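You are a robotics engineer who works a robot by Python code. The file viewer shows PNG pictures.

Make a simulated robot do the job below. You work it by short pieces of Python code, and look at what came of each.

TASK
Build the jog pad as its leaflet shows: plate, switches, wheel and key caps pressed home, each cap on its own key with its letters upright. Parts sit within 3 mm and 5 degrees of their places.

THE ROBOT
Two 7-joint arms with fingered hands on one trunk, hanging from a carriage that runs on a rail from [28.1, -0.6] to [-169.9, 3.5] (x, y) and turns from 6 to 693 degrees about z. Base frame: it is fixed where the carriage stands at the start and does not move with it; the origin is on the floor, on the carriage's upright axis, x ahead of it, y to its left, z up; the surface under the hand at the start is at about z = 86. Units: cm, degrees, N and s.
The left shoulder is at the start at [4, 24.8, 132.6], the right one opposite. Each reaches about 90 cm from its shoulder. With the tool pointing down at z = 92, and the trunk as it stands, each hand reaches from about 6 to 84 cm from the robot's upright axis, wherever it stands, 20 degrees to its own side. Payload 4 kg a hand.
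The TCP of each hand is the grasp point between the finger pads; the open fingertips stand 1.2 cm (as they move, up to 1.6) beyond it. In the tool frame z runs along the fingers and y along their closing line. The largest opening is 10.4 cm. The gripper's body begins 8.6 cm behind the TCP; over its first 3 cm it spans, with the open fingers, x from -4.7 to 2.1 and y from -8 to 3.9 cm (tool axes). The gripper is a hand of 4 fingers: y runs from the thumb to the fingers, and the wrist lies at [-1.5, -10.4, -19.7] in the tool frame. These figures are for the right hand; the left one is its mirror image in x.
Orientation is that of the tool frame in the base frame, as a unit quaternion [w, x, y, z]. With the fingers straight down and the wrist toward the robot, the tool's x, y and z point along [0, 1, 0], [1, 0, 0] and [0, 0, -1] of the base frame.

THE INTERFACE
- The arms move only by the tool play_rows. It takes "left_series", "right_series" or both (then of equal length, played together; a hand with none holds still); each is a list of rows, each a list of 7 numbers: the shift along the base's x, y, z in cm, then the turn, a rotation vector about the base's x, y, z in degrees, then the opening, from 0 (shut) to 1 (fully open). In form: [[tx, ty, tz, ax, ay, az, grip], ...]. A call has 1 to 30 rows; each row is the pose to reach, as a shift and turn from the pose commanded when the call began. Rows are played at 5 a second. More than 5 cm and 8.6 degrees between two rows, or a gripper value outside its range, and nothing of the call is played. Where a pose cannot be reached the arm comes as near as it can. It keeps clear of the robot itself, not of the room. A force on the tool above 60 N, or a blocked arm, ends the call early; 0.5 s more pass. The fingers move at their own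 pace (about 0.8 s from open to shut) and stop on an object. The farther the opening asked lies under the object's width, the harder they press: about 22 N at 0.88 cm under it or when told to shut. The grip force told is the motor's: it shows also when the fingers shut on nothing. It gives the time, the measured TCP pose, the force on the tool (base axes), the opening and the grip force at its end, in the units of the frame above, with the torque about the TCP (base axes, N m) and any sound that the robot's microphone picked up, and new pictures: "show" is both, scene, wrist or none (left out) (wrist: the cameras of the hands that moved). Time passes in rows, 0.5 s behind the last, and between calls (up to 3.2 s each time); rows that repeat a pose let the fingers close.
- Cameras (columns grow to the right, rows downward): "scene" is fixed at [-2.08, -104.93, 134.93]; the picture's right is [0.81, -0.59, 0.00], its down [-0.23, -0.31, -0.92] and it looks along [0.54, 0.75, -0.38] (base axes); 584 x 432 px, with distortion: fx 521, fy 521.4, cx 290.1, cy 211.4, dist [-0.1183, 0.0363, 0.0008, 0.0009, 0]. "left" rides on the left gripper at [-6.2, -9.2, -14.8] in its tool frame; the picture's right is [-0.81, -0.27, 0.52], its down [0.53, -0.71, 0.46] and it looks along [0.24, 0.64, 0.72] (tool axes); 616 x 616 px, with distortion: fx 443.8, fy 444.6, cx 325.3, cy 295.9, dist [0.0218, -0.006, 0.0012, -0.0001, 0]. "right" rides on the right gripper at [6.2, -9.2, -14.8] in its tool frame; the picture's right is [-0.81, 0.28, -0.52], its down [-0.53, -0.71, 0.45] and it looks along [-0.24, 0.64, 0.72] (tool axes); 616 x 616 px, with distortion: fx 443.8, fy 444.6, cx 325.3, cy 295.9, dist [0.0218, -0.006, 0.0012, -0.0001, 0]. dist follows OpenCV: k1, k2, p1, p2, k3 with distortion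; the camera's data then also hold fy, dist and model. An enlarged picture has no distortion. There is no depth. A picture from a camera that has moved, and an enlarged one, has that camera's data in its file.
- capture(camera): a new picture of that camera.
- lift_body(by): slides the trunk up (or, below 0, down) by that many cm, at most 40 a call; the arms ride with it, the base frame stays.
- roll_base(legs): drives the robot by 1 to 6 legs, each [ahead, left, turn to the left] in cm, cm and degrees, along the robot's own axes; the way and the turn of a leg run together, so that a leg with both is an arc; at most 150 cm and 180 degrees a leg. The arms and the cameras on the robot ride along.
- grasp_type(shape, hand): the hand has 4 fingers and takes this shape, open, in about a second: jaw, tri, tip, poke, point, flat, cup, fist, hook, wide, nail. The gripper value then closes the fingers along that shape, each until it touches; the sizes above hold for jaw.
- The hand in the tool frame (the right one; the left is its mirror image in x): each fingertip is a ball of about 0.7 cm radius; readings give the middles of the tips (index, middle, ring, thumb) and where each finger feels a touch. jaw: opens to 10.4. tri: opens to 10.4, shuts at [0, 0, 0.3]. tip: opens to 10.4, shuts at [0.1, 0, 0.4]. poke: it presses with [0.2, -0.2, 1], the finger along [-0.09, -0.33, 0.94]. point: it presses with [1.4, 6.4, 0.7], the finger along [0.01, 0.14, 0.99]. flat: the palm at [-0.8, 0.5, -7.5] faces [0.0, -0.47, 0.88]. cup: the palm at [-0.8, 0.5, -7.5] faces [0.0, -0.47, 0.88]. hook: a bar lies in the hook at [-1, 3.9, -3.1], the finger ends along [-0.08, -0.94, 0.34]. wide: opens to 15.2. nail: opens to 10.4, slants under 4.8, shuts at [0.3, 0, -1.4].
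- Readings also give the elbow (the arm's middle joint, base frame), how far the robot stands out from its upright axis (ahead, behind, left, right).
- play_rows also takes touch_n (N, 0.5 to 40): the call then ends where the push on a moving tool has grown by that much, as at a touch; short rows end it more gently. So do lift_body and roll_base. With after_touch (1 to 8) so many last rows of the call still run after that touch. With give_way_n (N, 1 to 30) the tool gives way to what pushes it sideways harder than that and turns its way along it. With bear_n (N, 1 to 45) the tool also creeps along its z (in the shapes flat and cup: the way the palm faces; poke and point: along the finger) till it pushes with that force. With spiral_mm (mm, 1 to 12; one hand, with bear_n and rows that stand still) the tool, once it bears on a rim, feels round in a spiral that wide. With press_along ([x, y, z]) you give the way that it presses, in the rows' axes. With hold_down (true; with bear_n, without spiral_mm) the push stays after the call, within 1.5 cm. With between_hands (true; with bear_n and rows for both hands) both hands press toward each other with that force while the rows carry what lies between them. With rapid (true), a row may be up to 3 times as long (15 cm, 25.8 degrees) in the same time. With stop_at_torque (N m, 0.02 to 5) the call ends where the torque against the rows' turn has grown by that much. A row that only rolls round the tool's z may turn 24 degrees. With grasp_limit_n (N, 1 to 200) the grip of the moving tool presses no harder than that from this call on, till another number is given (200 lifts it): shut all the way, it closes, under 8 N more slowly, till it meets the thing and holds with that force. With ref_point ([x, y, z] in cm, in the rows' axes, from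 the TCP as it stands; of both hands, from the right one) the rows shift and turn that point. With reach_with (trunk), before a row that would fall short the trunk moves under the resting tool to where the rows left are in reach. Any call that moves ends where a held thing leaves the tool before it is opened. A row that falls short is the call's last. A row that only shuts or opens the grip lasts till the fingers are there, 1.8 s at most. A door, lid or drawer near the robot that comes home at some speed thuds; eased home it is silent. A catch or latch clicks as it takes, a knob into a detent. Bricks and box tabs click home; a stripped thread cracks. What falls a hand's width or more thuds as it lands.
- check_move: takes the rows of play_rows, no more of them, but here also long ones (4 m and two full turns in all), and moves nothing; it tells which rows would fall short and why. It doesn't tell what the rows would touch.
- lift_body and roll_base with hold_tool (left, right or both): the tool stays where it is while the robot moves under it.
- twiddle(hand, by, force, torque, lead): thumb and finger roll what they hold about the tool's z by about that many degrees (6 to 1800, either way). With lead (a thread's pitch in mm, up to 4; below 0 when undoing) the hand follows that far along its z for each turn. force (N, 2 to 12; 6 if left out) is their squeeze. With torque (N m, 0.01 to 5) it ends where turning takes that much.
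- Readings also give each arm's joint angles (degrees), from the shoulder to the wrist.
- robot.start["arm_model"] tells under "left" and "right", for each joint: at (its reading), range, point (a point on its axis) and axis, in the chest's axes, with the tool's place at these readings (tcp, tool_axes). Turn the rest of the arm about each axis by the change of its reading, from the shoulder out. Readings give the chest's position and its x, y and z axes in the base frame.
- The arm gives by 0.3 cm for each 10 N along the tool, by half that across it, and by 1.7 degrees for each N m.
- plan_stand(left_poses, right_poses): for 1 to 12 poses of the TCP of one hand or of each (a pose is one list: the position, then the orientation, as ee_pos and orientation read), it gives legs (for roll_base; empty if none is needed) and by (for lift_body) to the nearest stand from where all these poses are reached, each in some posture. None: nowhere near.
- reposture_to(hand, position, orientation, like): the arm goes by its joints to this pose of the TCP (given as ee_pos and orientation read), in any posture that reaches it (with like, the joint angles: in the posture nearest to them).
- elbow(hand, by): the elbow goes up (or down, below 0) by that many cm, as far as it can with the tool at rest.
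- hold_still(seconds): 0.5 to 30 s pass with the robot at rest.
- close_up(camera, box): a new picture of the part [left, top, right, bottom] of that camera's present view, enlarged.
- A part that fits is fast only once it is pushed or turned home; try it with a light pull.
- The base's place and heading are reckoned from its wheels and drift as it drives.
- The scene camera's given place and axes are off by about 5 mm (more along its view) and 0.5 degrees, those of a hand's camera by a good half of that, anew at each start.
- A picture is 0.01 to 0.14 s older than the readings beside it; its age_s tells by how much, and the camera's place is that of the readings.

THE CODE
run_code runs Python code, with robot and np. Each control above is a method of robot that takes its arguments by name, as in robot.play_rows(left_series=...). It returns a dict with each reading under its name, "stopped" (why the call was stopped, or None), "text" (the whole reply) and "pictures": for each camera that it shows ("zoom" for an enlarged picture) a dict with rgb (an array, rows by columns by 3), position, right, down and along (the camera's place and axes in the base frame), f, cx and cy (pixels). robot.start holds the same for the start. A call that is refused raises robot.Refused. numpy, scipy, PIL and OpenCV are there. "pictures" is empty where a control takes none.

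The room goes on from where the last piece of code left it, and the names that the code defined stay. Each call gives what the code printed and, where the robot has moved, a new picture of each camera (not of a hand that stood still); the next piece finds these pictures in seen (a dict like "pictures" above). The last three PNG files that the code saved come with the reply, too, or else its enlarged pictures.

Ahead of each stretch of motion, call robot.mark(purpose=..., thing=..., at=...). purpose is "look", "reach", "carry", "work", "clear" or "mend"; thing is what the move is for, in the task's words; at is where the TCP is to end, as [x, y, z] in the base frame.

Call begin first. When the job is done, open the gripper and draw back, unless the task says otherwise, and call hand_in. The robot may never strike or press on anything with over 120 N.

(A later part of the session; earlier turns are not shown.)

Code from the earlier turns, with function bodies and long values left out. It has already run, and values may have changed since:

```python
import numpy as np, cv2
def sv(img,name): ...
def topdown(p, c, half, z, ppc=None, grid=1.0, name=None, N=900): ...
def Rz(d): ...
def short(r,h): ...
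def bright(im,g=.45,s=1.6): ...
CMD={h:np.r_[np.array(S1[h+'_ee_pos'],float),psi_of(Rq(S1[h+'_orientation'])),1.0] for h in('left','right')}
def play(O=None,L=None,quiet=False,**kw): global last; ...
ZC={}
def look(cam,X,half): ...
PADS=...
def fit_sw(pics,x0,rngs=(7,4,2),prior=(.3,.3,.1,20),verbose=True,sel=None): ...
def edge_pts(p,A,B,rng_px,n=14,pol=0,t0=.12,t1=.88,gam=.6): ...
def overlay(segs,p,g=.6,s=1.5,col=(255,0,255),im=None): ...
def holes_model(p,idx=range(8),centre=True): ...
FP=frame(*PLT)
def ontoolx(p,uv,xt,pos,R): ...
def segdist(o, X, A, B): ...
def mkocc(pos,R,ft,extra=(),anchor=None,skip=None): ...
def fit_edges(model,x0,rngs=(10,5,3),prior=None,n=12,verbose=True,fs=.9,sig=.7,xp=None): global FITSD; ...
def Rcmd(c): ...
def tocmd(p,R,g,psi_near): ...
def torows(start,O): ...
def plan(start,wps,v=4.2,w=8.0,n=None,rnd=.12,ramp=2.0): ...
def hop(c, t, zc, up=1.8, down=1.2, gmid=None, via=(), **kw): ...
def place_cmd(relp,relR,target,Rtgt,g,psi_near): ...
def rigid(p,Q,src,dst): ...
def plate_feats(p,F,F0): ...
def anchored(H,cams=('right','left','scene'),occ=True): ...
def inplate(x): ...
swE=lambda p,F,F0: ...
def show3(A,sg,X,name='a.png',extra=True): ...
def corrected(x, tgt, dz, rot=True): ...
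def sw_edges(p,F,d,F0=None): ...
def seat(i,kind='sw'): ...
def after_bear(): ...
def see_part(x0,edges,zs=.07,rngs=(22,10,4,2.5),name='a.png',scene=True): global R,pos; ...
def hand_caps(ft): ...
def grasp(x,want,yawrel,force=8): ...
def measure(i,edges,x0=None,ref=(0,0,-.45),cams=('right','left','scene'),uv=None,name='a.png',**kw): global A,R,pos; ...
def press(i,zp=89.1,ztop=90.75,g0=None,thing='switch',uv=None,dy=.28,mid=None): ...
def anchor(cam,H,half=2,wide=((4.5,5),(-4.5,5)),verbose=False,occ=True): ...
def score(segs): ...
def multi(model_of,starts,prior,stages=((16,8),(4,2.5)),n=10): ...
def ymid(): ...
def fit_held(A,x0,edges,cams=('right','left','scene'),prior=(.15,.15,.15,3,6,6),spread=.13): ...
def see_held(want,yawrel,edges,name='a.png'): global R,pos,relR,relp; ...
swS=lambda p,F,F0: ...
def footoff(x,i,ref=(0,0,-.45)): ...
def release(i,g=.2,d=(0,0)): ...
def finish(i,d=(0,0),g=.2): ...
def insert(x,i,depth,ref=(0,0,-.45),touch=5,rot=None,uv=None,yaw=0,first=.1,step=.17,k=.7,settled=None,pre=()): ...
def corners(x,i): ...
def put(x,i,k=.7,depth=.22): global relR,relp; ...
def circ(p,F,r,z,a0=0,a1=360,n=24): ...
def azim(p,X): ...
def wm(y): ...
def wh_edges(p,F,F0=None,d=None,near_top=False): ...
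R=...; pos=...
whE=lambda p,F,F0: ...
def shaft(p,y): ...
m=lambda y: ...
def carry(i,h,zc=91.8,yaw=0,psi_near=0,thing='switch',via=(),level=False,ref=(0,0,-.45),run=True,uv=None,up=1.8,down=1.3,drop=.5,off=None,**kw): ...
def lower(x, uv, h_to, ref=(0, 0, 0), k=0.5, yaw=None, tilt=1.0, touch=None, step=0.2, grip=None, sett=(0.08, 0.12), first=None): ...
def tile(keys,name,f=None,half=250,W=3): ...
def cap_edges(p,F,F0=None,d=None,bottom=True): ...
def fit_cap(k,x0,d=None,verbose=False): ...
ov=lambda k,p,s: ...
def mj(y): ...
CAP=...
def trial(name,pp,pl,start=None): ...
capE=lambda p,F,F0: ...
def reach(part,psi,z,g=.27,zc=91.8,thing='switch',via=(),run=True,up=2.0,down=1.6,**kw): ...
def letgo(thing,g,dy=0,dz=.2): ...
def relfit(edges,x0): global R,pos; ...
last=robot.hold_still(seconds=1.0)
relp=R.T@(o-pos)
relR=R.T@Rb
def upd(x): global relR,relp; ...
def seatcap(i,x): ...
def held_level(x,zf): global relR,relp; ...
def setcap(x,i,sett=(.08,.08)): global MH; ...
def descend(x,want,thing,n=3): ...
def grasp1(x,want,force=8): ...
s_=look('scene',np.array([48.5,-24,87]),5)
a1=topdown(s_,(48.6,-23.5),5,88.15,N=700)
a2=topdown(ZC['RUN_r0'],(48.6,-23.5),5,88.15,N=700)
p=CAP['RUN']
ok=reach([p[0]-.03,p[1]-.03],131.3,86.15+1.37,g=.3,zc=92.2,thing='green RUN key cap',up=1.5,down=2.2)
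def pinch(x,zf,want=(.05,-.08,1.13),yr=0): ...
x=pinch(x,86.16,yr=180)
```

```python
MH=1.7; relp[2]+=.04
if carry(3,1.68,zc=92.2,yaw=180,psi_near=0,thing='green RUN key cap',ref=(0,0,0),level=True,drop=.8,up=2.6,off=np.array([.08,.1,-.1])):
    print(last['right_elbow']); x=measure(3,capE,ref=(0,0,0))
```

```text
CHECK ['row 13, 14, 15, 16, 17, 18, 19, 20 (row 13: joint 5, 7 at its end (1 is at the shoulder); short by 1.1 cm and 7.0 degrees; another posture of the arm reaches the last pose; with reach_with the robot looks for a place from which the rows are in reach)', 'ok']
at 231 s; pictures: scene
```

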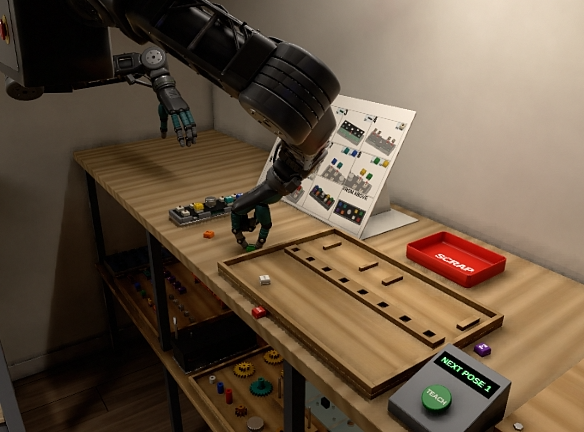

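```python
am=robot.start['arm_model']['right']; print(am)
c=CMD['right'].copy(); H=FP(*PADS[3,:2],2.9)
def tr(wps,n=30):
    P=np.array([np.r_[c[:2],92.2,c[3]]]+[list(w) for w in wps],float)
    d=np.r_[0,np.cumsum(np.maximum(np.linalg.norm(np.diff(P[:,:3],axis=0),axis=1)/4.2,np.abs(np.diff(P[:,3]))/8))]
    u=np.linspace(0,d[-1],n); O=np.c_[[np.interp(u,d,P[:,j]) for j in range(4)]].T; O=np.c_[O,np.zeros((n,3))]
    r=robot.check_move(right_series=torows(c,O)); return round(d[-1]),str(short(r,'right'))[:200]
print('other way',tr([[*H,358]]))
print('turn first',tr([[*c[:2],92.2,-2],[*H,-2]]))
print('move first',tr([[*H[:2],92.2,131],[*H,-2]]))
for v in ([45,-35,92.2,40],[42,-45,92.2,20],[55,-25,92.2,30],[60,-15,92.2,30],[42,-25,92.2,40],[40,-15,92.2,40],[48,-20,100,40],[55,-10,100,40],[50,-35,92.2,0],[60,-30,92.2,0]):
    print(v,tr([v,[*H,-2]]))
```

```text
{'at': [14.81, 126.54, -20.67, 141.48, 76.24, -35.36, 59.11], 'range': [[-66.0, 170.0], [-23.0, 147.0], [-147.0, 147.0], [2.0, 144.0], [-164.0, 164.0], [-115.0, 115.0], [-172.0, 172.0]], 'point': [[4.0, -17.65, 0.0], [4.0, -24.83, 0.0], [2.52, -32.65, 5.6], [2.07, -51.54, 18.57], [12.31, -47.99, 14.28], [29.7, -36.09, 2.99], [33.01, -36.09, -1.4]], 'axis': [[0.0, -1.0, 0.0], [-0.9668, 0.0, -0.2556], [-0.1522, -0.8034, 0.5756], [0.1491, 0.5571, 0.817], [0.7276, 0.4977, -0.4722], [0.6859, -0.5132, 0.5159], [0.6017, 0.0012, -0.7987]], 'slides': [False, False, False, False, False, False, False], 'tcp': [40.14, -34.57, -16.73], 'tool_axes': [[-0.0008, 1.0, 0.0009], [1.0, 0.0008, -0.0002], [-0.0002, 0.0009, -1.0]]}
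other way (28, 'ok')
turn first (22, 'row 20, 21, 22, 23, 24, 25, 26, 27, 28, 29, 30 (row 20: joint 5, 7 at its end (1 is at the shoulder); short by 0.3 cm and 4.0 degrees; another posture of the arm reaches the last pose; with reach_with')
move first (22, 'row 20, 21, 22, 23, 24, 25, 26, 27, 28, 29, 30 (row 20: joint 5, 7 at its end (1 is at the shoulder); short by 0.2 cm and 6.0 degrees; another posture of the arm reaches the last pose; with reach_with')
[45, -35, 92.2, 40] (20, 'ok')
[42, -45, 92.2, 20] (25, 'ok')
[55, -25, 92.2, 30] (19, 'row 23, 24, 25, 26, 27, 28, 29, 30 (row 23: joint 5, 7 at its end (1 is at the shoulder); short by 2.0 cm and 3.0 degrees; another posture of the arm reaches the last pose; with reach_with the robot l')
[60, -15, 92.2, 30] (18, 'row 22, 23, 24, 25, 26, 27, 28, 29, 30 (row 22: joint 5, 7 at its end (1 is at the shoulder); short by 0.3 cm and 1.0 degrees; another posture of the arm reaches the last pose; with reach_with the rob')
[42, -25, 92.2, 40] (17, "row 24, 25, 26, 27, 28, 29, 30 (row 24: the arm would meet the robot's body; short by 1.9 cm and 3.0 degrees; another posture of the arm reaches the last pose; with reach_with the robot looks for a pl")
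[40, -15, 92.2, 40] (17, "row 22, 23, 24, 25, 26, 27, 28, 29, 30 (row 22: the arm would meet the robot's body; short by 0.5 cm and 1.0 degrees; another posture of the arm reaches the last pose; with reach_with the robot looks ")
[48, -20, 100, 40] (17, 'row 20, 21, 22, 23, 24, 25, 26, 27, 28, 29, 30 (row 20: joint 4, 7 at its end (1 is at the shoulder); short by 0.7 cm and 6.0 degrees; another posture of the arm reaches the last pose; with reach_with')
[55, -10, 100, 40] (17, 'row 22, 23, 24, 25, 26, 27, 28, 29, 30 (row 22: joint 5, 7 at its end (1 is at the shoulder); short by 1.6 cm and 4.0 degrees; another posture of the arm reaches the last pose; with reach_with the rob')
[50, -35, 92.2, 0] (25, "row 22, 23, 24, 25, 26, 27, 28, 29, 30 (row 22: the arm would meet the robot's body; short by 2.5 cm and 0.0 degrees; another posture of the arm reaches the last pose; with reach_with the robot looks ")
[60, -30, 92.2, 0] (25, 'row 21, 22, 23, 24, 25, 26, 27, 28, 29, 30 (row 21: joint 5, 7 at its end (1 is at the shoulder); short by 1.4 cm and 5.0 degrees; another posture of the arm reaches the last pose; with reach_with the')
at 231 s; pictures: scene
```

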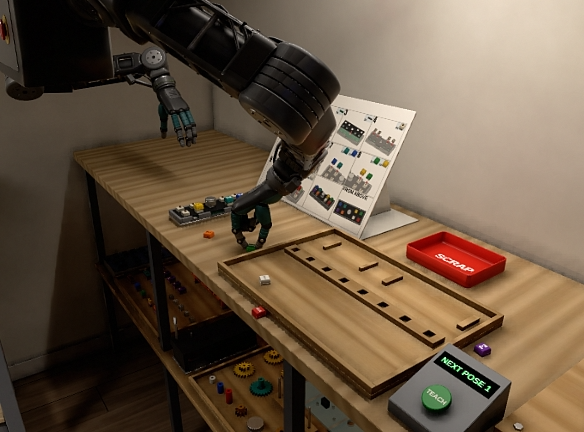

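```python
def seq(wps):
    O=np.array([np.r_[w,0,0,0] for w in wps],float); rows=[]
    for a in O: rows.append([*map(float,a[:3]-c[:3]),0.,0.,float(a[3]-c[3]),0.])
    r=robot.check_move(right_series=rows); return str(short(r,'right'))[:330]
def leg(a,b,n): return [np.array(a)+(np.array(b)-np.array(a))*s for s in np.linspace(0,1,n+1)[1:]]
pad=lambda i,psi,h=3.5:np.r_[FP(*PADS[i,:2],h),psi]; at=lambda k,psi,z=88:np.r_[CAP[k][:2],z,psi]
s0=np.r_[c[:2],92.2,c[3]]
print('A',seq([s0]+leg(s0,pad(3,358),6)+[pad(3,358,2)]+leg(pad(3,358),at('P4',304),2)+leg(at('P4',304),pad(5,358),2)+leg(pad(5,358),at('P3',350.5,92),6)+[at('P3',350.5,87.4)]+leg(at('P3',350.5,92),pad(4,178),8)))
print('A2',seq([s0]+leg(s0,pad(3,358),6)+[pad(3,358,2)]+leg(pad(3,358),at('P3',350.5,92),6)+[at('P3',350.5,87.4)]+leg(at('P3',350.5,92),pad(4,178),8)+leg(pad(4,178),at('P4',124),2)+leg(at('P4',124),pad(5,178),2)))
v=np.array([45,-35,92.2,40])
print('B',seq([s0]+leg(s0,v,3)+leg(v,pad(3,-2),4)+[pad(3,-2,2)]+leg(pad(3,-2),at('P4',-56),2)+leg(at('P4',-56),pad(5,-2),2)+leg(pad(5,-2),at('P3',-9.5,92),6)+[at('P3',-9.5,87.4)]+leg(at('P3',-9.5,92),pad(4,178),8)))
```

```text
A row 14, 15, 16, 17, 18, 19 (row 14: joint 3, 5 at its end (1 is at the shoulder); short by 6.3 cm and 0.0 degrees; another posture of the arm reaches the last pose; with reach_with the robot looks for a place from which the rows are in reach)
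A2 row 10, 11, 12, 13, 14, 15, 16, 17, 18 (row 10: joint 3, 5 at its end (1 is at the shoulder); short by 12.2 cm and 1.0 degrees; another posture of the arm reaches the last pose; with reach_with the robot looks for a place from which the rows are in reach)
B ok
at 231 s; pictures: scene
```

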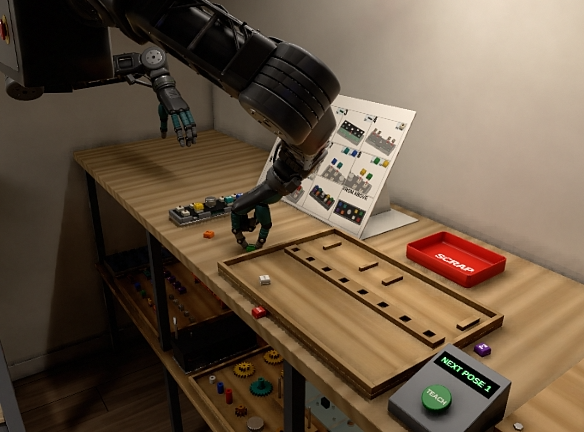

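```python
def hop(c,t,zc,up=1.8,down=1.2,gmid=None,via=(),**kw):
    c=np.array(c,float); t=np.array(t,float); via=[np.array(v,float) for v in via]
    d1=(via[0] if via else t)-c; d2=t-(via[-1] if via else c); f1=min(.3,2./max(np.hypot(*d1[:2]),1e-3)); f2=min(.3,2./max(np.hypot(*d2[:2]),1e-3))
    w1=c.copy(); w1[2]=min(zc,c[2]+up); w2=c+d1*f1; w2[2]=zc; w3=t-d2*f2; w3[2]=zc; w4=t.copy(); w4[2]=min(zc,t[2]+down)
    if gmid is not None: w2[4]=w3[4]=w4[4]=gmid
    return plan(c,[w1,w2,*via,w3,w4,t],**kw)
kwc=dict(zc=92.3,yaw=180,psi_near=0,thing='green RUN key cap',ref=(0,0,0),level=True,drop=.8,up=2.6,off=np.array([.08,.1,-.1]))
for v in ([45,-35,92.5,40,0,0,0],[44,-38,92.5,38,0,0,0],[43,-42,92.5,30,0,0,0]):
    if carry(3,1.68,via=[v],**kwc):
        print(v,last['right_elbow']); x=measure(3,capE,ref=(0,0,0)); break
    if CMD['right'][2]>88: break
```

```text
t 237.2 stop None | pos [44.14, -0.36, 90.93] psi -2.75 tilt [ 0.4  -0.25] | F [-0.4, 0.1, 0.7] M [0.01, -0.02, -0.01] | w 1.21 gf 8.6 | q [-23.5, 12.2, -55.6, 123.8, -43.7, -79.0, 55.9] | cmd [43.98 -0.33 91.2  -2.36  0.   -0.18 -0.02]
   > right_touch: [[0.16, 0.75, 0.61], -, -, [0.11, -0.9, 0.59]]
[[0.13, 1.33, 0.45], [-0.73, -0.21, -5.94], [-2.5, -0.39, -6.49], [0.09, -1.42, 0.29]]
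[45, -35, 92.5, 40, 0, 0, 0] [12.95, -29.46, 107.16]
fit [51.423  1.084 88.084 -2.119  0.174  0.073] sd [0.009 0.003 0.01  0.013 0.041 0.06 ] med|r| 0.28 inl 0.99 n 694
fit [51.41   1.293 88.235 -2.142 -0.011 -0.052] sd [0.001 0.008 0.005 0.034 0.027 0.034] med|r| 0.26 inl 0.98 n 704
fit [51.322  0.961 88.218 -2.174 -0.025 -0.004] sd [0.031 0.06  0.026 0.077 0.032 0.039] med|r| 0.30 inl 0.96 n 348
fit [ 44.118  -0.136  89.814 176.431   0.339   0.793] sd [0.007 0.005 0.006 0.307 0.613 0.454] med|r| 0.41 inl 0.95 n 173
score 82
tcp [44.122 -0.234 91.082 -2.545  0.    -0.468 -0.295] true-cmd [ 0.144  0.099 -0.12 ]
in tool [ 0.104 -0.018  1.268] | in plate [ -7.24   -1.594   1.644 178.461   0.339   0.793] | FOOT off [ 0.14  -0.004  1.644]
at 237 s; pictures: scene, right, a.png
```

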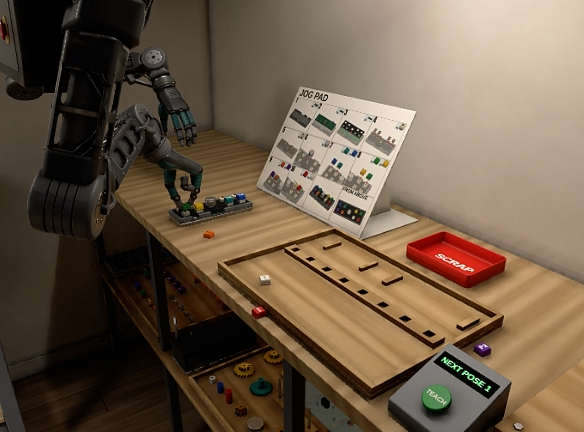

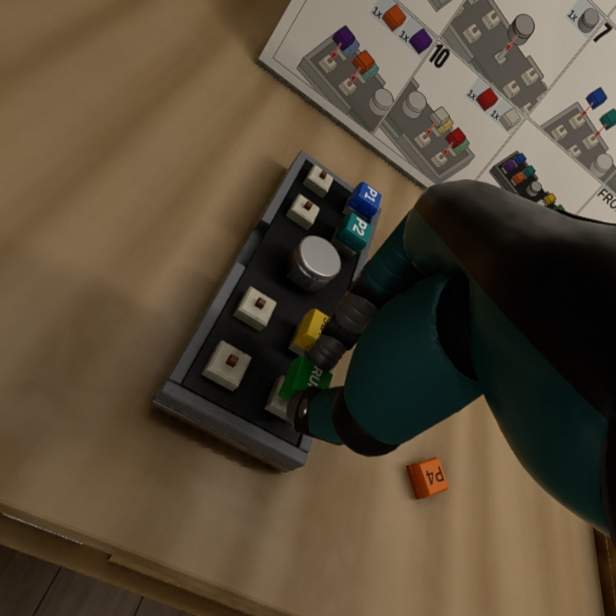

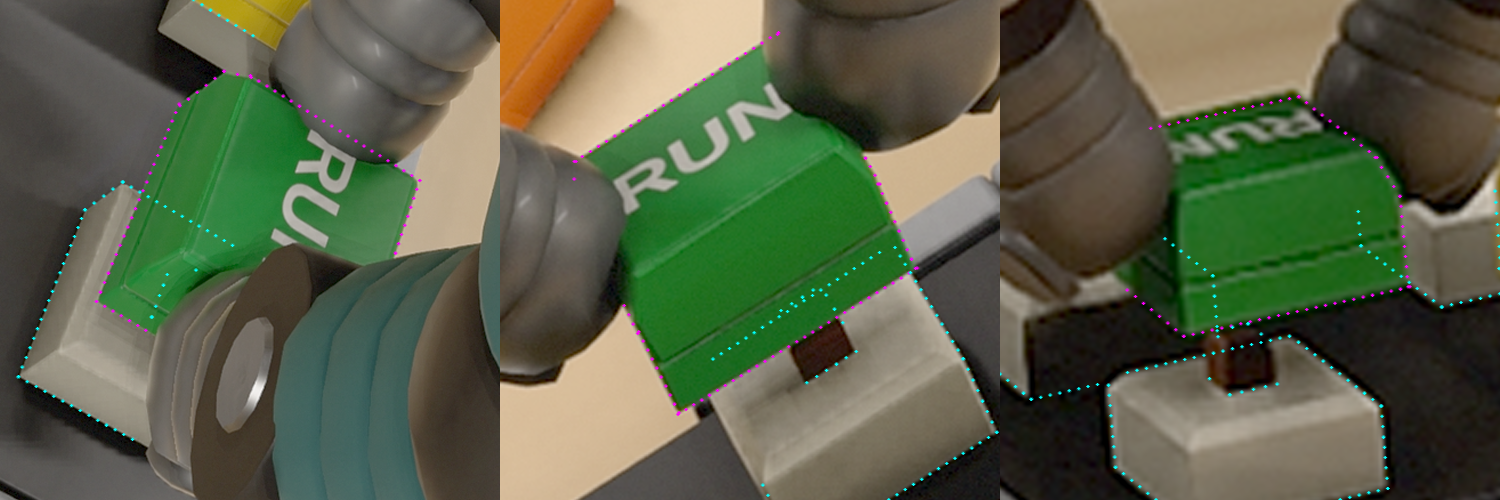

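```python
x,ok=setcap(x,3,sett=(.11,.08))
```

```text
shift [-0.117  0.009 -0.001  1.54   0.     0.161  0.4  ]
t 238.0 stop None | pos [43.91, -0.36, 90.78] psi -1.30 tilt [0.09 0.4 ] | F [-1.0, 0.4, -0.6] M [-0.04, 0.04, -0.01] | w 1.34 gf 8.5 | q [-23.7, 13.3, -55.3, 124.1, -42.3, -77.6, 55.6] | cmd [43.86 -0.32 90.89 -0.82  0.   -0.02  0.38]
   > right_touch: [[-0.04, 0.89, 0.46], -, -, [0.02, -0.86, 0.54]]
[[0.13, 1.33, 0.45], [-0.73, -0.21, -5.94], [-2.5, -0.39, -6.49], [0.01, -1.36, 0.32]]
fit [51.363  1.115 88.244 -2.1    0.181  0.087] sd [0.01  0.003 0.011 0.013 0.041 0.06 ] med|r| 0.27 inl 0.98 n 706
fit [51.413  1.325 88.22  -2.139 -0.01  -0.044] sd [0.001 0.008 0.006 0.034 0.027 0.034] med|r| 0.20 inl 0.97 n 706
fit [51.329  0.973 88.213 -2.181 -0.026 -0.005] sd [0.031 0.06  0.026 0.077 0.033 0.039] med|r| 0.32 inl 0.96 n 355
fit [ 43.893  -0.227  89.5   180.     -2.124  -0.094] sd [0.006 0.004 0.005 0.3   0.589 0.462] med|r| 0.44 inl 0.88 n 163
score 76
tcp [43.919 -0.296 90.746 -1.196  0.    -0.255  0.354] true-cmd [ 0.058  0.027 -0.142]
in tool [ 0.061 -0.033  1.246] | in plate [  -7.462   -1.692    1.33  -177.97    -2.124   -0.094] | FOOT off [-0.082 -0.102  1.33 ]
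shift [ 0.083  0.098  0.    -2.028  0.     0.     0.   ]
t 239.7 stop None | pos [43.96, -0.15, 90.14] psi -3.49 tilt [0.34 0.48] | F [-1.9, -0.7, 4.7] M [-0.02, 0.03, -0.03] | w 1.34 gf 8.3 | q [-23.9, 12.2, -55.1, 122.5, -43.7, -77.5, 57.6] | cmd [43.94 -0.22 90.18 -2.85  0.   -0.02  0.38]
   > right_touch: [[-0.01, 0.78, 0.52], -, -, [-0.05, -0.92, 0.5]]
   > heard: snap
[[0.11, 1.22, 0.39], [-0.73, -0.21, -5.94], [-2.5, -0.39, -6.49], [0.01, -1.36, 0.32]]
fit [51.378  1.172 88.202 -2.121  0.065  0.08 ] sd [0.01  0.003 0.011 0.014 0.041 0.061] med|r| 0.27 inl 0.99 n 682
fit [51.415  1.332 88.23  -2.176 -0.021 -0.046] sd [0.001 0.008 0.006 0.035 0.028 0.034] med|r| 0.17 inl 0.97 n 683
fit [51.328  0.974 88.214 -2.175 -0.031 -0.001] sd [0.034 0.064 0.027 0.08  0.033 0.039] med|r| 0.28 inl 0.96 n 318
fit [ 43.979  -0.128  89.007 178.763  -0.973   0.283] sd [0.006 0.004 0.005 0.314 0.614 0.484] med|r| 0.29 inl 0.92 n 159
score 68
tcp [44.045 -0.165 90.186 -3.336  0.    -0.312  0.41 ] true-cmd [0.101 0.06  0.008]
in tool [ 0.025 -0.074  1.179] | in plate [  -7.38    -1.59     0.837 -179.207   -0.973    0.283] | FOOT off [ 0.    -0.     0.837]
snap True ok True
at 240 s; pictures: scene, right, b.png, a.png
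```

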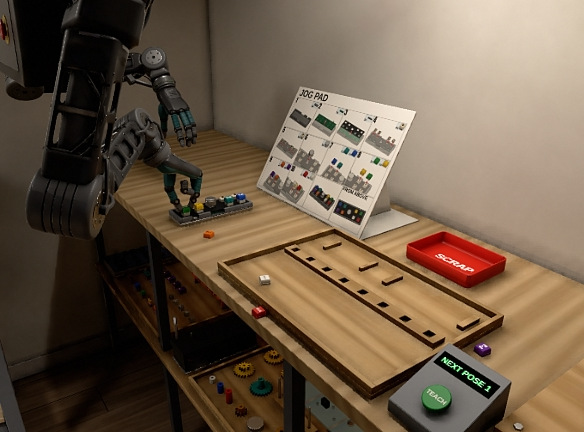

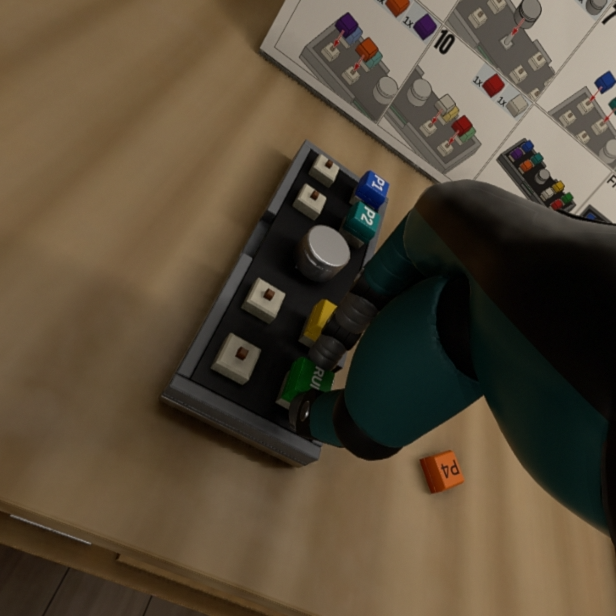

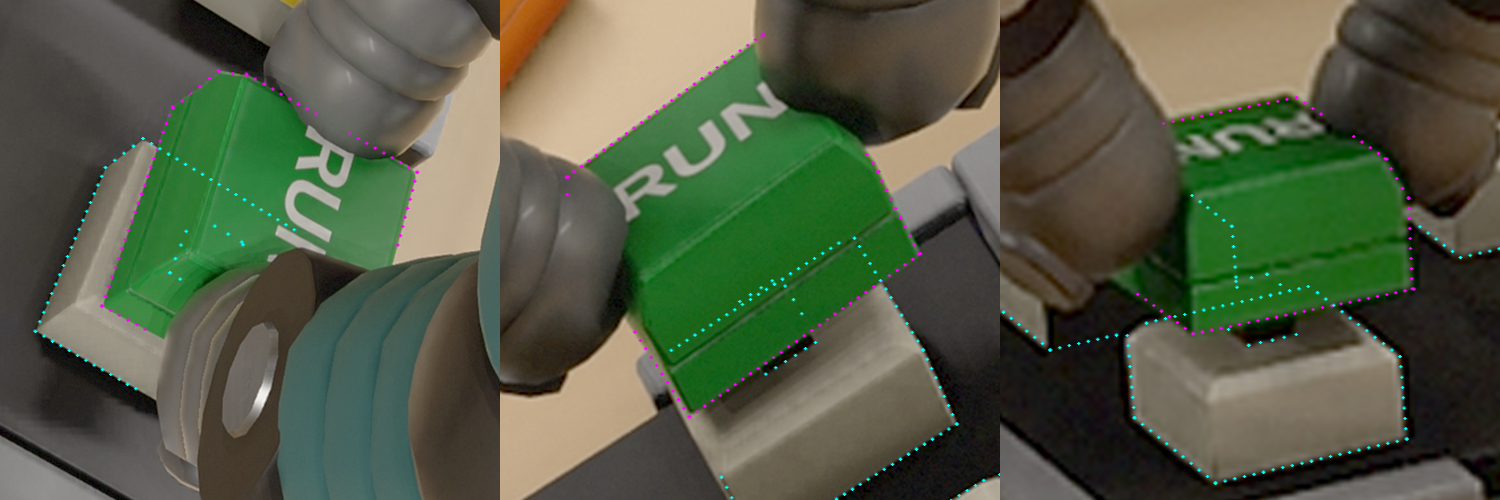

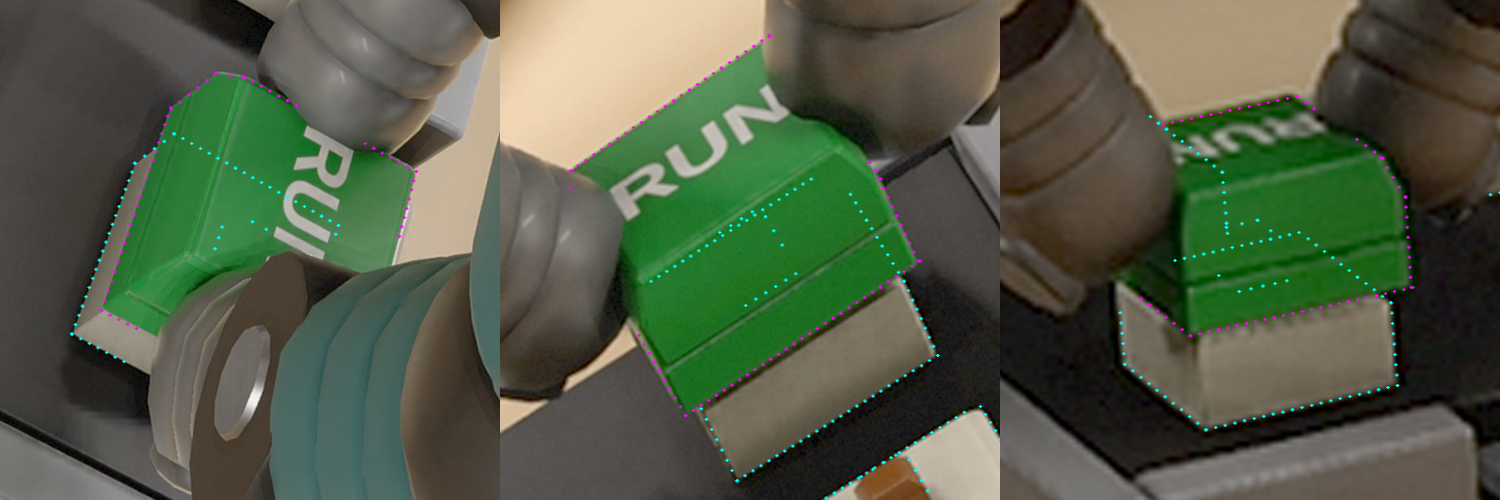

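```python
letgo('green RUN key cap',.22,dy=-.15,dz=.35)
p=CAP['P4']
ok=reach([p[0]-.08,p[1]-.03],-56,86.15+1.4,g=.3,zc=92.2,thing='orange P4 key cap',up=1.5,down=2.2)
if ok: print(last['right_elbow']); x=see_part([*p[:2],86.16,p[3]],capE,zs=.03)
```

```text
t 240.5 stop None | pos [43.9, -0.19, 90.4] psi -3.40 tilt [0.09 0.4 ] | F [0.3, 0.2, 0.4] M [0.01, 0.02, -0.02] | w 2.07 gf 0.0 | q [-24.0, 12.2, -55.2, 122.8, -43.8, -77.8, 57.4] | cmd [43.79 -0.22 90.53 -2.85  0.22 -0.02  0.38]
[[0.01, 1.76, 0.46], [-0.73, -0.21, -5.94], [-2.5, -0.39, -6.49], [-0.15, -1.8, 0.27]]
t 243.2 stop None | pos [44.61, -10.43, 87.4] psi -56.28 tilt [-0.04 -0.25] | F [-0.6, -0.5, -0.2] M [-0.01, -0.03, -0.05] | w 3.09 gf 0.1 | q [-29.5, 2.5, -41.8, 117.2, -54.7, -94.9, 91.4] | cmd [ 44.55 -10.4   87.55 -56.     0.3    0.     0.  ]
[[0.01, 2.32, 0.43], [-0.95, -0.48, -4.81], [-2.54, -0.75, -5.58], [0.05, -2.32, 0.32]]
[10.3, -24.85, 108.24]
fit [ 44.743 -10.418  86.186 123.595] sd [0.003 0.019 0.024 0.249] med|r| 0.49 inl 0.82 n 79
in tool [0.057 0.01  1.302] yaw rel 179.85231520965795 tcp [ 44.691 -10.433  87.489] cmd [ 44.554 -10.401  87.55  -56.   ]
at 243 s; pictures: scene, right, a.png
```

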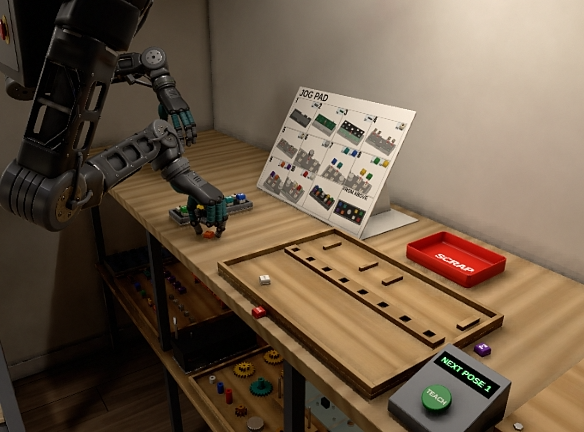

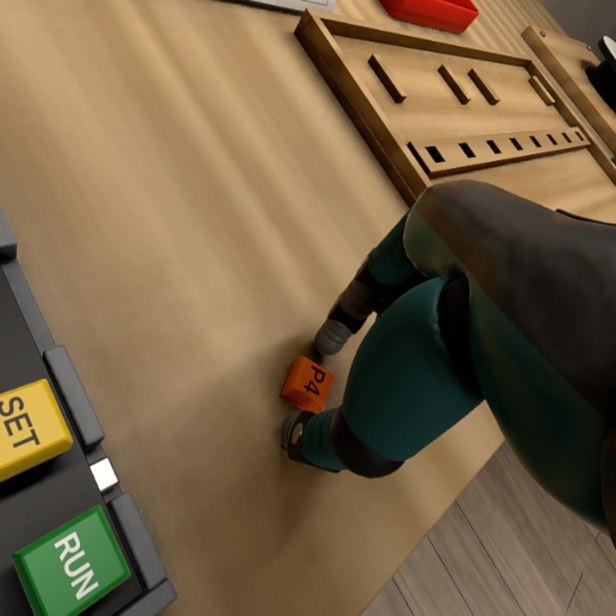

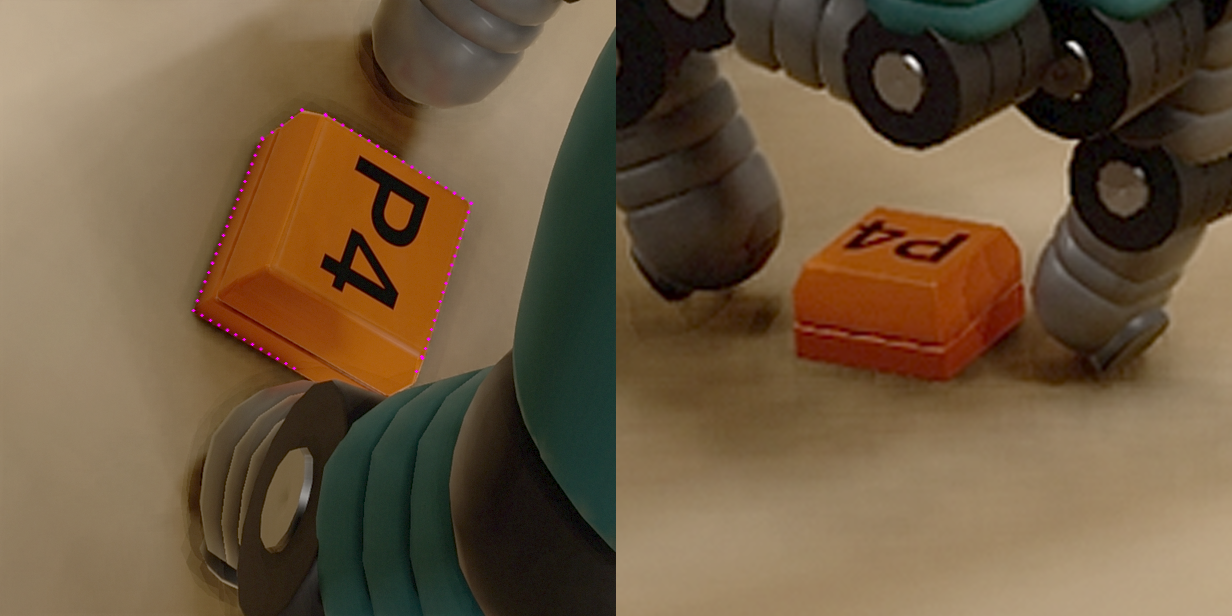

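```python
x=pinch(x,86.16,want=(.05,-.06,1.11),yr=180)
```

```text
correction [ 0.045 -0.056 -0.192 -0.148]
t 244.3 stop None | pos [44.68, -10.44, 87.4] psi -56.39 tilt [ 0.17 -0.55] | F [0.7, -0.4, 3.8] M [-0.05, -0.08, 0.0] | w 0.87 gf 6.6 | q [-29.3, 2.6, -41.6, 117.1, -54.8, -94.7, 91.5] | cmd [ 44.6  -10.46  87.36 -56.15   0.     0.     0.  ]
   > right_touch: [[0.19, 1.33, 1.01], -, -, [0.05, -0.98, 0.52]]
[[0.13, 1.4, 0.55], [-0.99, -0.44, -4.68], [-2.54, -0.75, -5.58], [-0.02, -1.63, 0.34]]
fit [ 44.766 -10.419  86.176 123.731  -1.133   0.045] sd [0.009 0.039 0.048 0.419 1.287 0.824] med|r| 0.28 inl 0.98 n 58
score 37
held in tool [ 0.023 -0.041  1.184] yaw rel -179.90857102794314 tilt [-1.133  0.045]
fit [ 44.773 -10.441  86.156 123.846] sd [0.003 0.019 0.025 0.323] med|r| 0.41 inl 0.97 n 58
in tool [ 0.016 -0.02   1.205] yaw rel -179.7933977011137 tcp [ 44.767 -10.456  87.361] cmd [ 44.599 -10.456  87.358 -56.148]
at 244 s; pictures: scene, right, b.png, a.png
```

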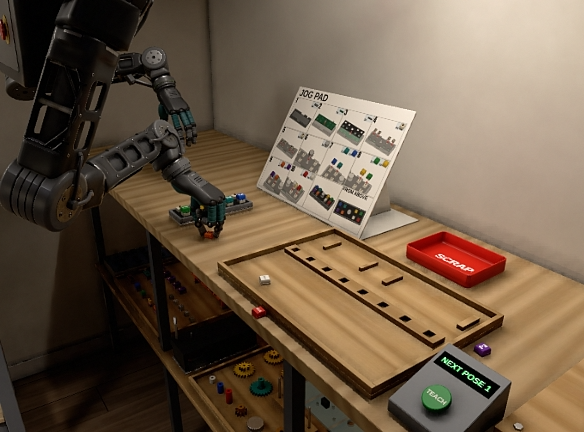

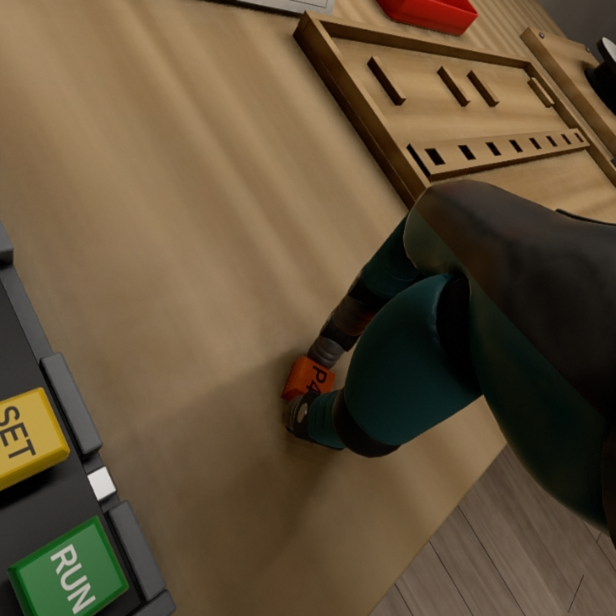

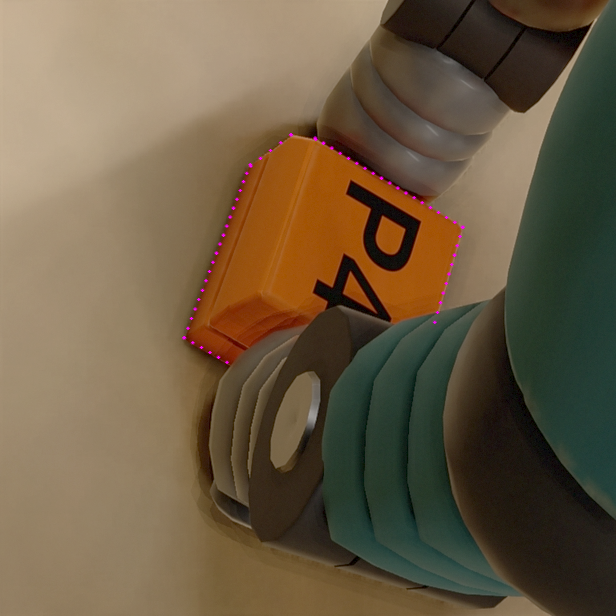

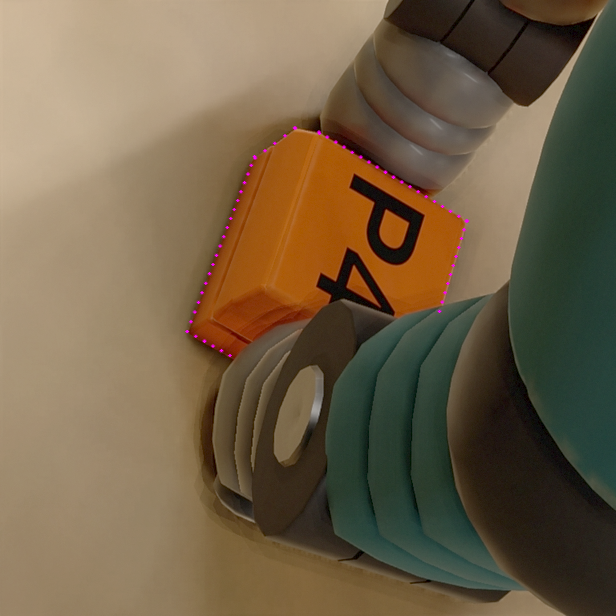

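```python
def liftcheck(thing,i,yr,dz=1.0):
    c=CMD['right'].copy(); t=c.copy(); t[2]+=dz
    robot.mark(purpose='carry',thing=thing,at=[float(v) for v in FP(*PADS[i,:2],2.1)])
    play(plan(c,[t],n=2)); print(last['right_fingertips'])
    return see_held([.03,-.1,1.22],yr,capE)
x=liftcheck('orange P4 key cap',5,180)
```

```text
t 245.2 stop None | pos [44.79, -10.49, 88.16] psi -56.39 tilt [-0.12 -0.4 ] | F [0.9, -0.1, 0.2] M [0.0, 0.01, -0.03] | w 1.01 gf 7.6 | q [-29.1, 3.0, -42.3, 118.4, -54.4, -96.1, 90.9] | cmd [ 44.6  -10.46  88.36 -56.15   0.     0.     0.  ]
   > right_touch: [[0.14, 0.75, 0.51], -, -, [-0.03, -1.05, 0.43]]
[[0.13, 1.25, 0.54], [-0.88, -0.43, -5.46], [-2.48, -0.74, -6.23], [0.01, -1.54, 0.25]]
fit [ 44.738 -10.415  87.03  126.947   1.264  -1.55 ] sd [0.008 0.034 0.043 0.426 1.123 1.083] med|r| 0.29 inl 0.91 n 56
score 33
held in tool [ 0.059 -0.092  1.18 ] yaw rel -176.75411870183495 tilt [ 1.264 -1.55 ]
at 245 s; pictures: scene, right, a.png
```

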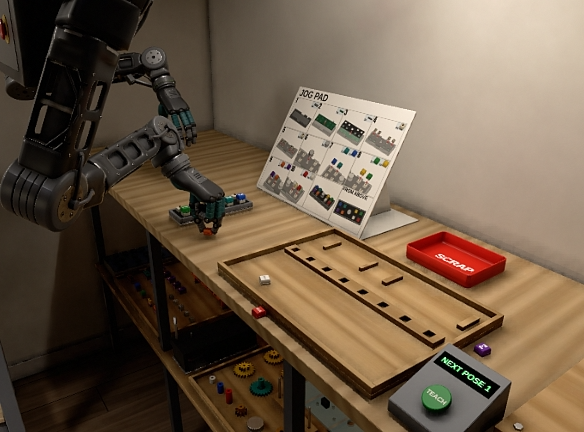

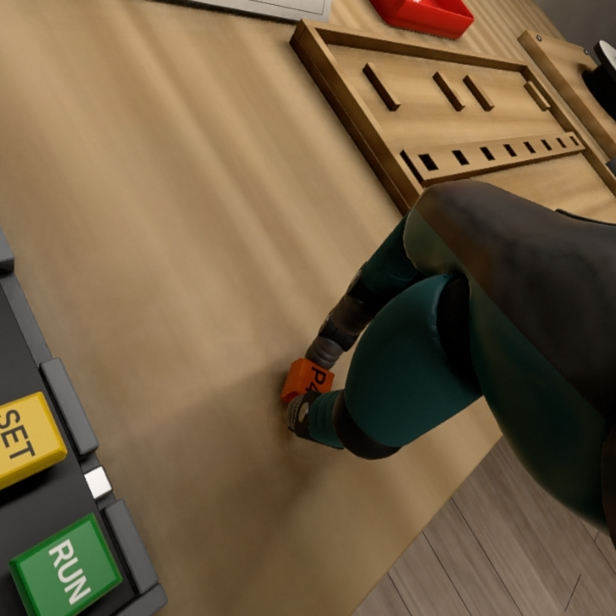

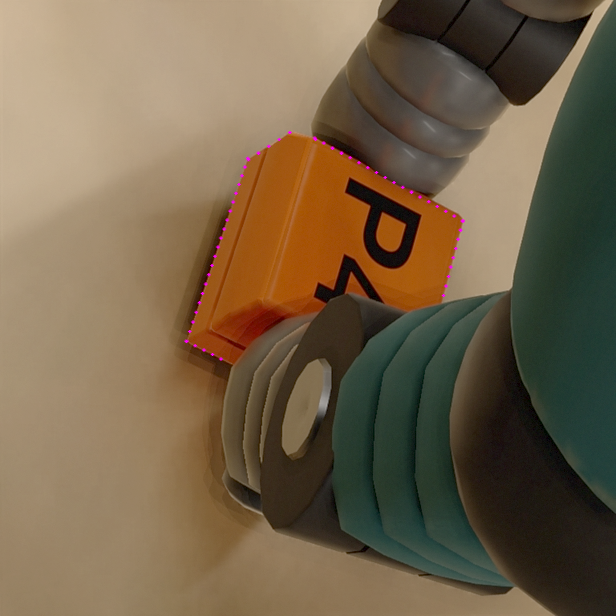

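```python
def level_rel(x):
    global relp,relR
    relp=R.T@(x[:3]-pos)+[-.02,.04,.07]; relR=R.T@Rz(x[3]-.8)
level_rel(x); MH=1.7
if carry(5,1.68,zc=92.6,yaw=180,psi_near=0,thing='orange P4 key cap',ref=(0,0,0),level=True,drop=.8,up=2.2,off=np.array([.09,.1,-.1])):
    x=measure(5,capE,ref=(0,0,0))
```

```text
t 247.6 stop None | pos [55.5, 2.79, 90.97] psi -5.10 tilt [ 0.39 -0.42] | F [0.1, 1.1, -0.4] M [0.0, -0.01, 0.01] | w 0.99 gf 8.2 | q [-4.8, 4.1, -52.2, 110.0, -32.5, -82.9, 55.0] | cmd [55.41  2.51 91.2  -4.48  0.   -0.24 -0.28]
   > right_touch: [[0.16, 0.82, 0.54], -, -, [0.18, -1.01, 0.52]]
[[0.13, 1.25, 0.54], [-0.91, -0.09, -5.92], [-2.53, -0.37, -6.64], [0.19, -1.64, 0.32]]
fit [51.476  1.209 88.135 -1.948  0.025  0.022] sd [0.007 0.007 0.017 0.048 0.09  0.096] med|r| 0.25 inl 0.99 n 221
fit [51.386  1.291 88.22  -2.109 -0.008 -0.05 ] sd [0.002 0.008 0.006 0.04  0.03  0.036] med|r| 0.23 inl 0.95 n 533
fit [51.307  0.94  88.229 -2.15  -0.018 -0.012] sd [0.029 0.057 0.025 0.072 0.03  0.038] med|r| 0.32 inl 0.97 n 421
fit [ 55.453   2.839  89.829 173.506   2.519  -1.741] sd [0.008 0.006 0.007 0.327 0.708 0.572] med|r| 0.39 inl 0.89 n 193
score 84
tcp [55.48   2.672 91.007 -5.174  0.    -0.366 -0.488] true-cmd [ 0.072  0.161 -0.193]
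in tool [ 0.174 -0.049  1.177] | in plate [  3.982   1.781   1.659 175.536   2.519  -1.741] | FOOT off [-0.008  0.191  1.659]
at 248 s; pictures: scene, right, a.png
```

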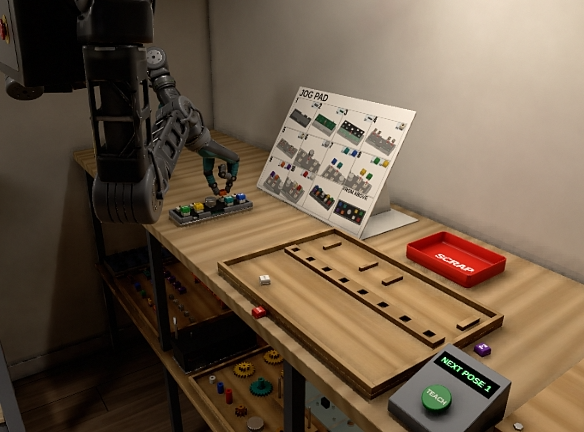

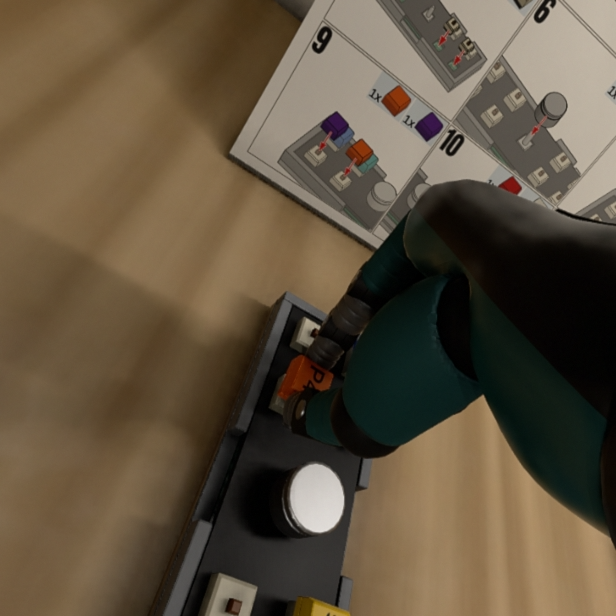

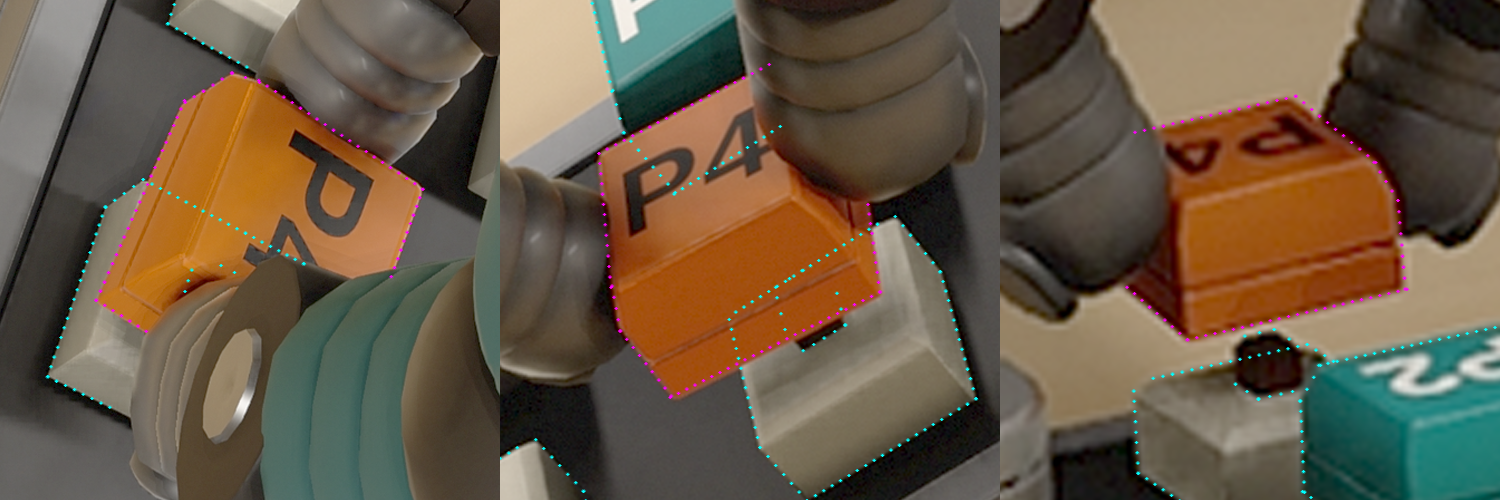

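```python
def setcap(x,i,sett=(.08,.08),tilt=.6):
    global MH
    upd(x); f=footoff(x,i,(0,0,0))
    if np.abs(f[:2]).max()>.035 or abs(inplate(x)[3]%360-180)>2.5:
        y=inplate(x); lower(x,PADS[i,:2],1.36,k=.5,yaw=180+.25*(y[3]%360-180),tilt=tilt,sett=sett); MH=1.5
        x=measure(i,capE,ref=(0,0,0),spread=0,name='b.png'); f=footoff(x,i,(0,0,0)); upd(x)
        if np.abs(f[:2]).max()>.12 or f[2]<1.19: print('CHECK BY EYE'); return x,False
        k=0.
    else: k=.3
    return pushcap(x,i,k,sett)
def pushcap(x,i,k=0,sett=(.08,.08)):
    global MH
    upd(x); y=inplate(x); lower(x,PADS[i,:2],.62,k=k,yaw=180+.25*(y[3]%360-180),tilt=0,touch=5.5,step=.14,sett=sett,first=0); MH=1.3
    snap='snap' in last['text']; x=measure(i,capE,ref=(0,0,0),spread=0)
    ok=snap and inplate(x)[2]<.93; print('snap',snap,'ok',ok)
    if ok: seatcap(i,x)
    return x,ok
x,ok=setcap(x,5,sett=(.1,.07))
```

```text
shift [ 0.029 -0.124  0.001  3.3    0.     1.547 -0.991]
t 248.5 stop None | pos [55.46, 2.29, 90.78] psi -1.80 tilt [-1.4  -1.19] | F [-0.3, 0.3, -0.2] M [0.01, 0.01, -0.02] | w 0.99 gf 7.3 | q [-1.0, 7.3, -54.4, 110.5, -26.6, -84.4, 54.4] | cmd [55.44  2.39 90.9  -1.18  0.    1.31 -1.27]
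   > right_touch: [[0.21, 0.8, 0.56], -, -, [0.3, -1.02, 0.48]]
[[0.13, 1.25, 0.54], [-0.91, -0.09, -5.92], [-2.53, -0.37, -6.64], [0.19, -1.64, 0.32]]
fit [51.406  1.072 88.191 -2.071  0.028  0.021] sd [0.007 0.007 0.018 0.046 0.089 0.097] med|r| 0.29 inl 0.97 n 193
fit [51.378  1.339 88.208 -2.087 -0.002 -0.045] sd [0.002 0.008 0.006 0.04  0.03  0.036] med|r| 0.21 inl 0.97 n 537
fit [51.32   0.962 88.22  -2.162 -0.018 -0.01 ] sd [0.03  0.059 0.025 0.073 0.03  0.038] med|r| 0.33 inl 0.96 n 406
fit [ 55.371   2.543  89.574 176.762   0.783  -1.068] sd [0.008 0.006 0.007 0.326 0.706 0.595] med|r| 0.49 inl 0.89 n 192
score 82
tcp [55.451  2.378 90.735 -1.717  0.     1.274 -1.252] true-cmd [ 0.015 -0.009 -0.168]
in tool [ 0.187 -0.06   1.158] | in plate [  3.91    1.482   1.404 178.792   0.783  -1.068] | FOOT off [-0.08  -0.108  1.404]
shift [ 0.086  0.106  0.     0.899  0.     0.    -0.   ]
t 250.3 stop None | pos [55.56, 2.62, 89.99] psi -0.83 tilt [-1.39 -1.21] | F [-1.1, 0.2, 4.8] M [-0.01, 0.01, 0.04] | w 0.99 gf 7.8 | q [-0.8, 7.4, -54.4, 109.5, -26.2, -83.0, 54.2] | cmd [55.52  2.49 90.12 -0.28  0.    1.31 -1.27]
   > right_touch: [[0.14, 0.8, 0.44], -, -, [-0.01, -1.03, 0.42]]
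   > heard: snap
[[0.13, 1.25, 0.54], [-0.91, -0.09, -5.92], [-2.53, -0.37, -6.64], [0.09, -1.5, 0.29]]
fit [51.525  1.144 88.121 -1.989  0.045 -0.   ] sd [0.007 0.008 0.02  0.051 0.094 0.099] med|r| 0.33 inl 1.00 n 137
fit [51.404  1.324 88.227 -2.082 -0.005 -0.055] sd [0.002 0.008 0.006 0.037 0.029 0.035] med|r| 0.18 inl 0.97 n 542
fit [51.327  0.973 88.216 -2.183 -0.008 -0.012] sd [0.031 0.059 0.026 0.073 0.031 0.038] med|r| 0.33 inl 0.96 n 400
fit [ 55.481   2.654  89.025 181.162   0.266  -0.184] sd [0.008 0.006 0.008 0.335 0.741 0.628] med|r| 0.49 inl 0.90 n 163
score 77
tcp [55.56   2.599 90.131 -0.772  0.     1.292 -1.218] true-cmd [0.037 0.106 0.013]
in tool [ 0.077 -0.054  1.106] | in plate [   4.017    1.597    0.855 -176.808    0.266   -0.184] | FOOT off [0.027 0.007 0.855]
snap True ok True
at 250 s; pictures: scene, right, b.png, a.png
```

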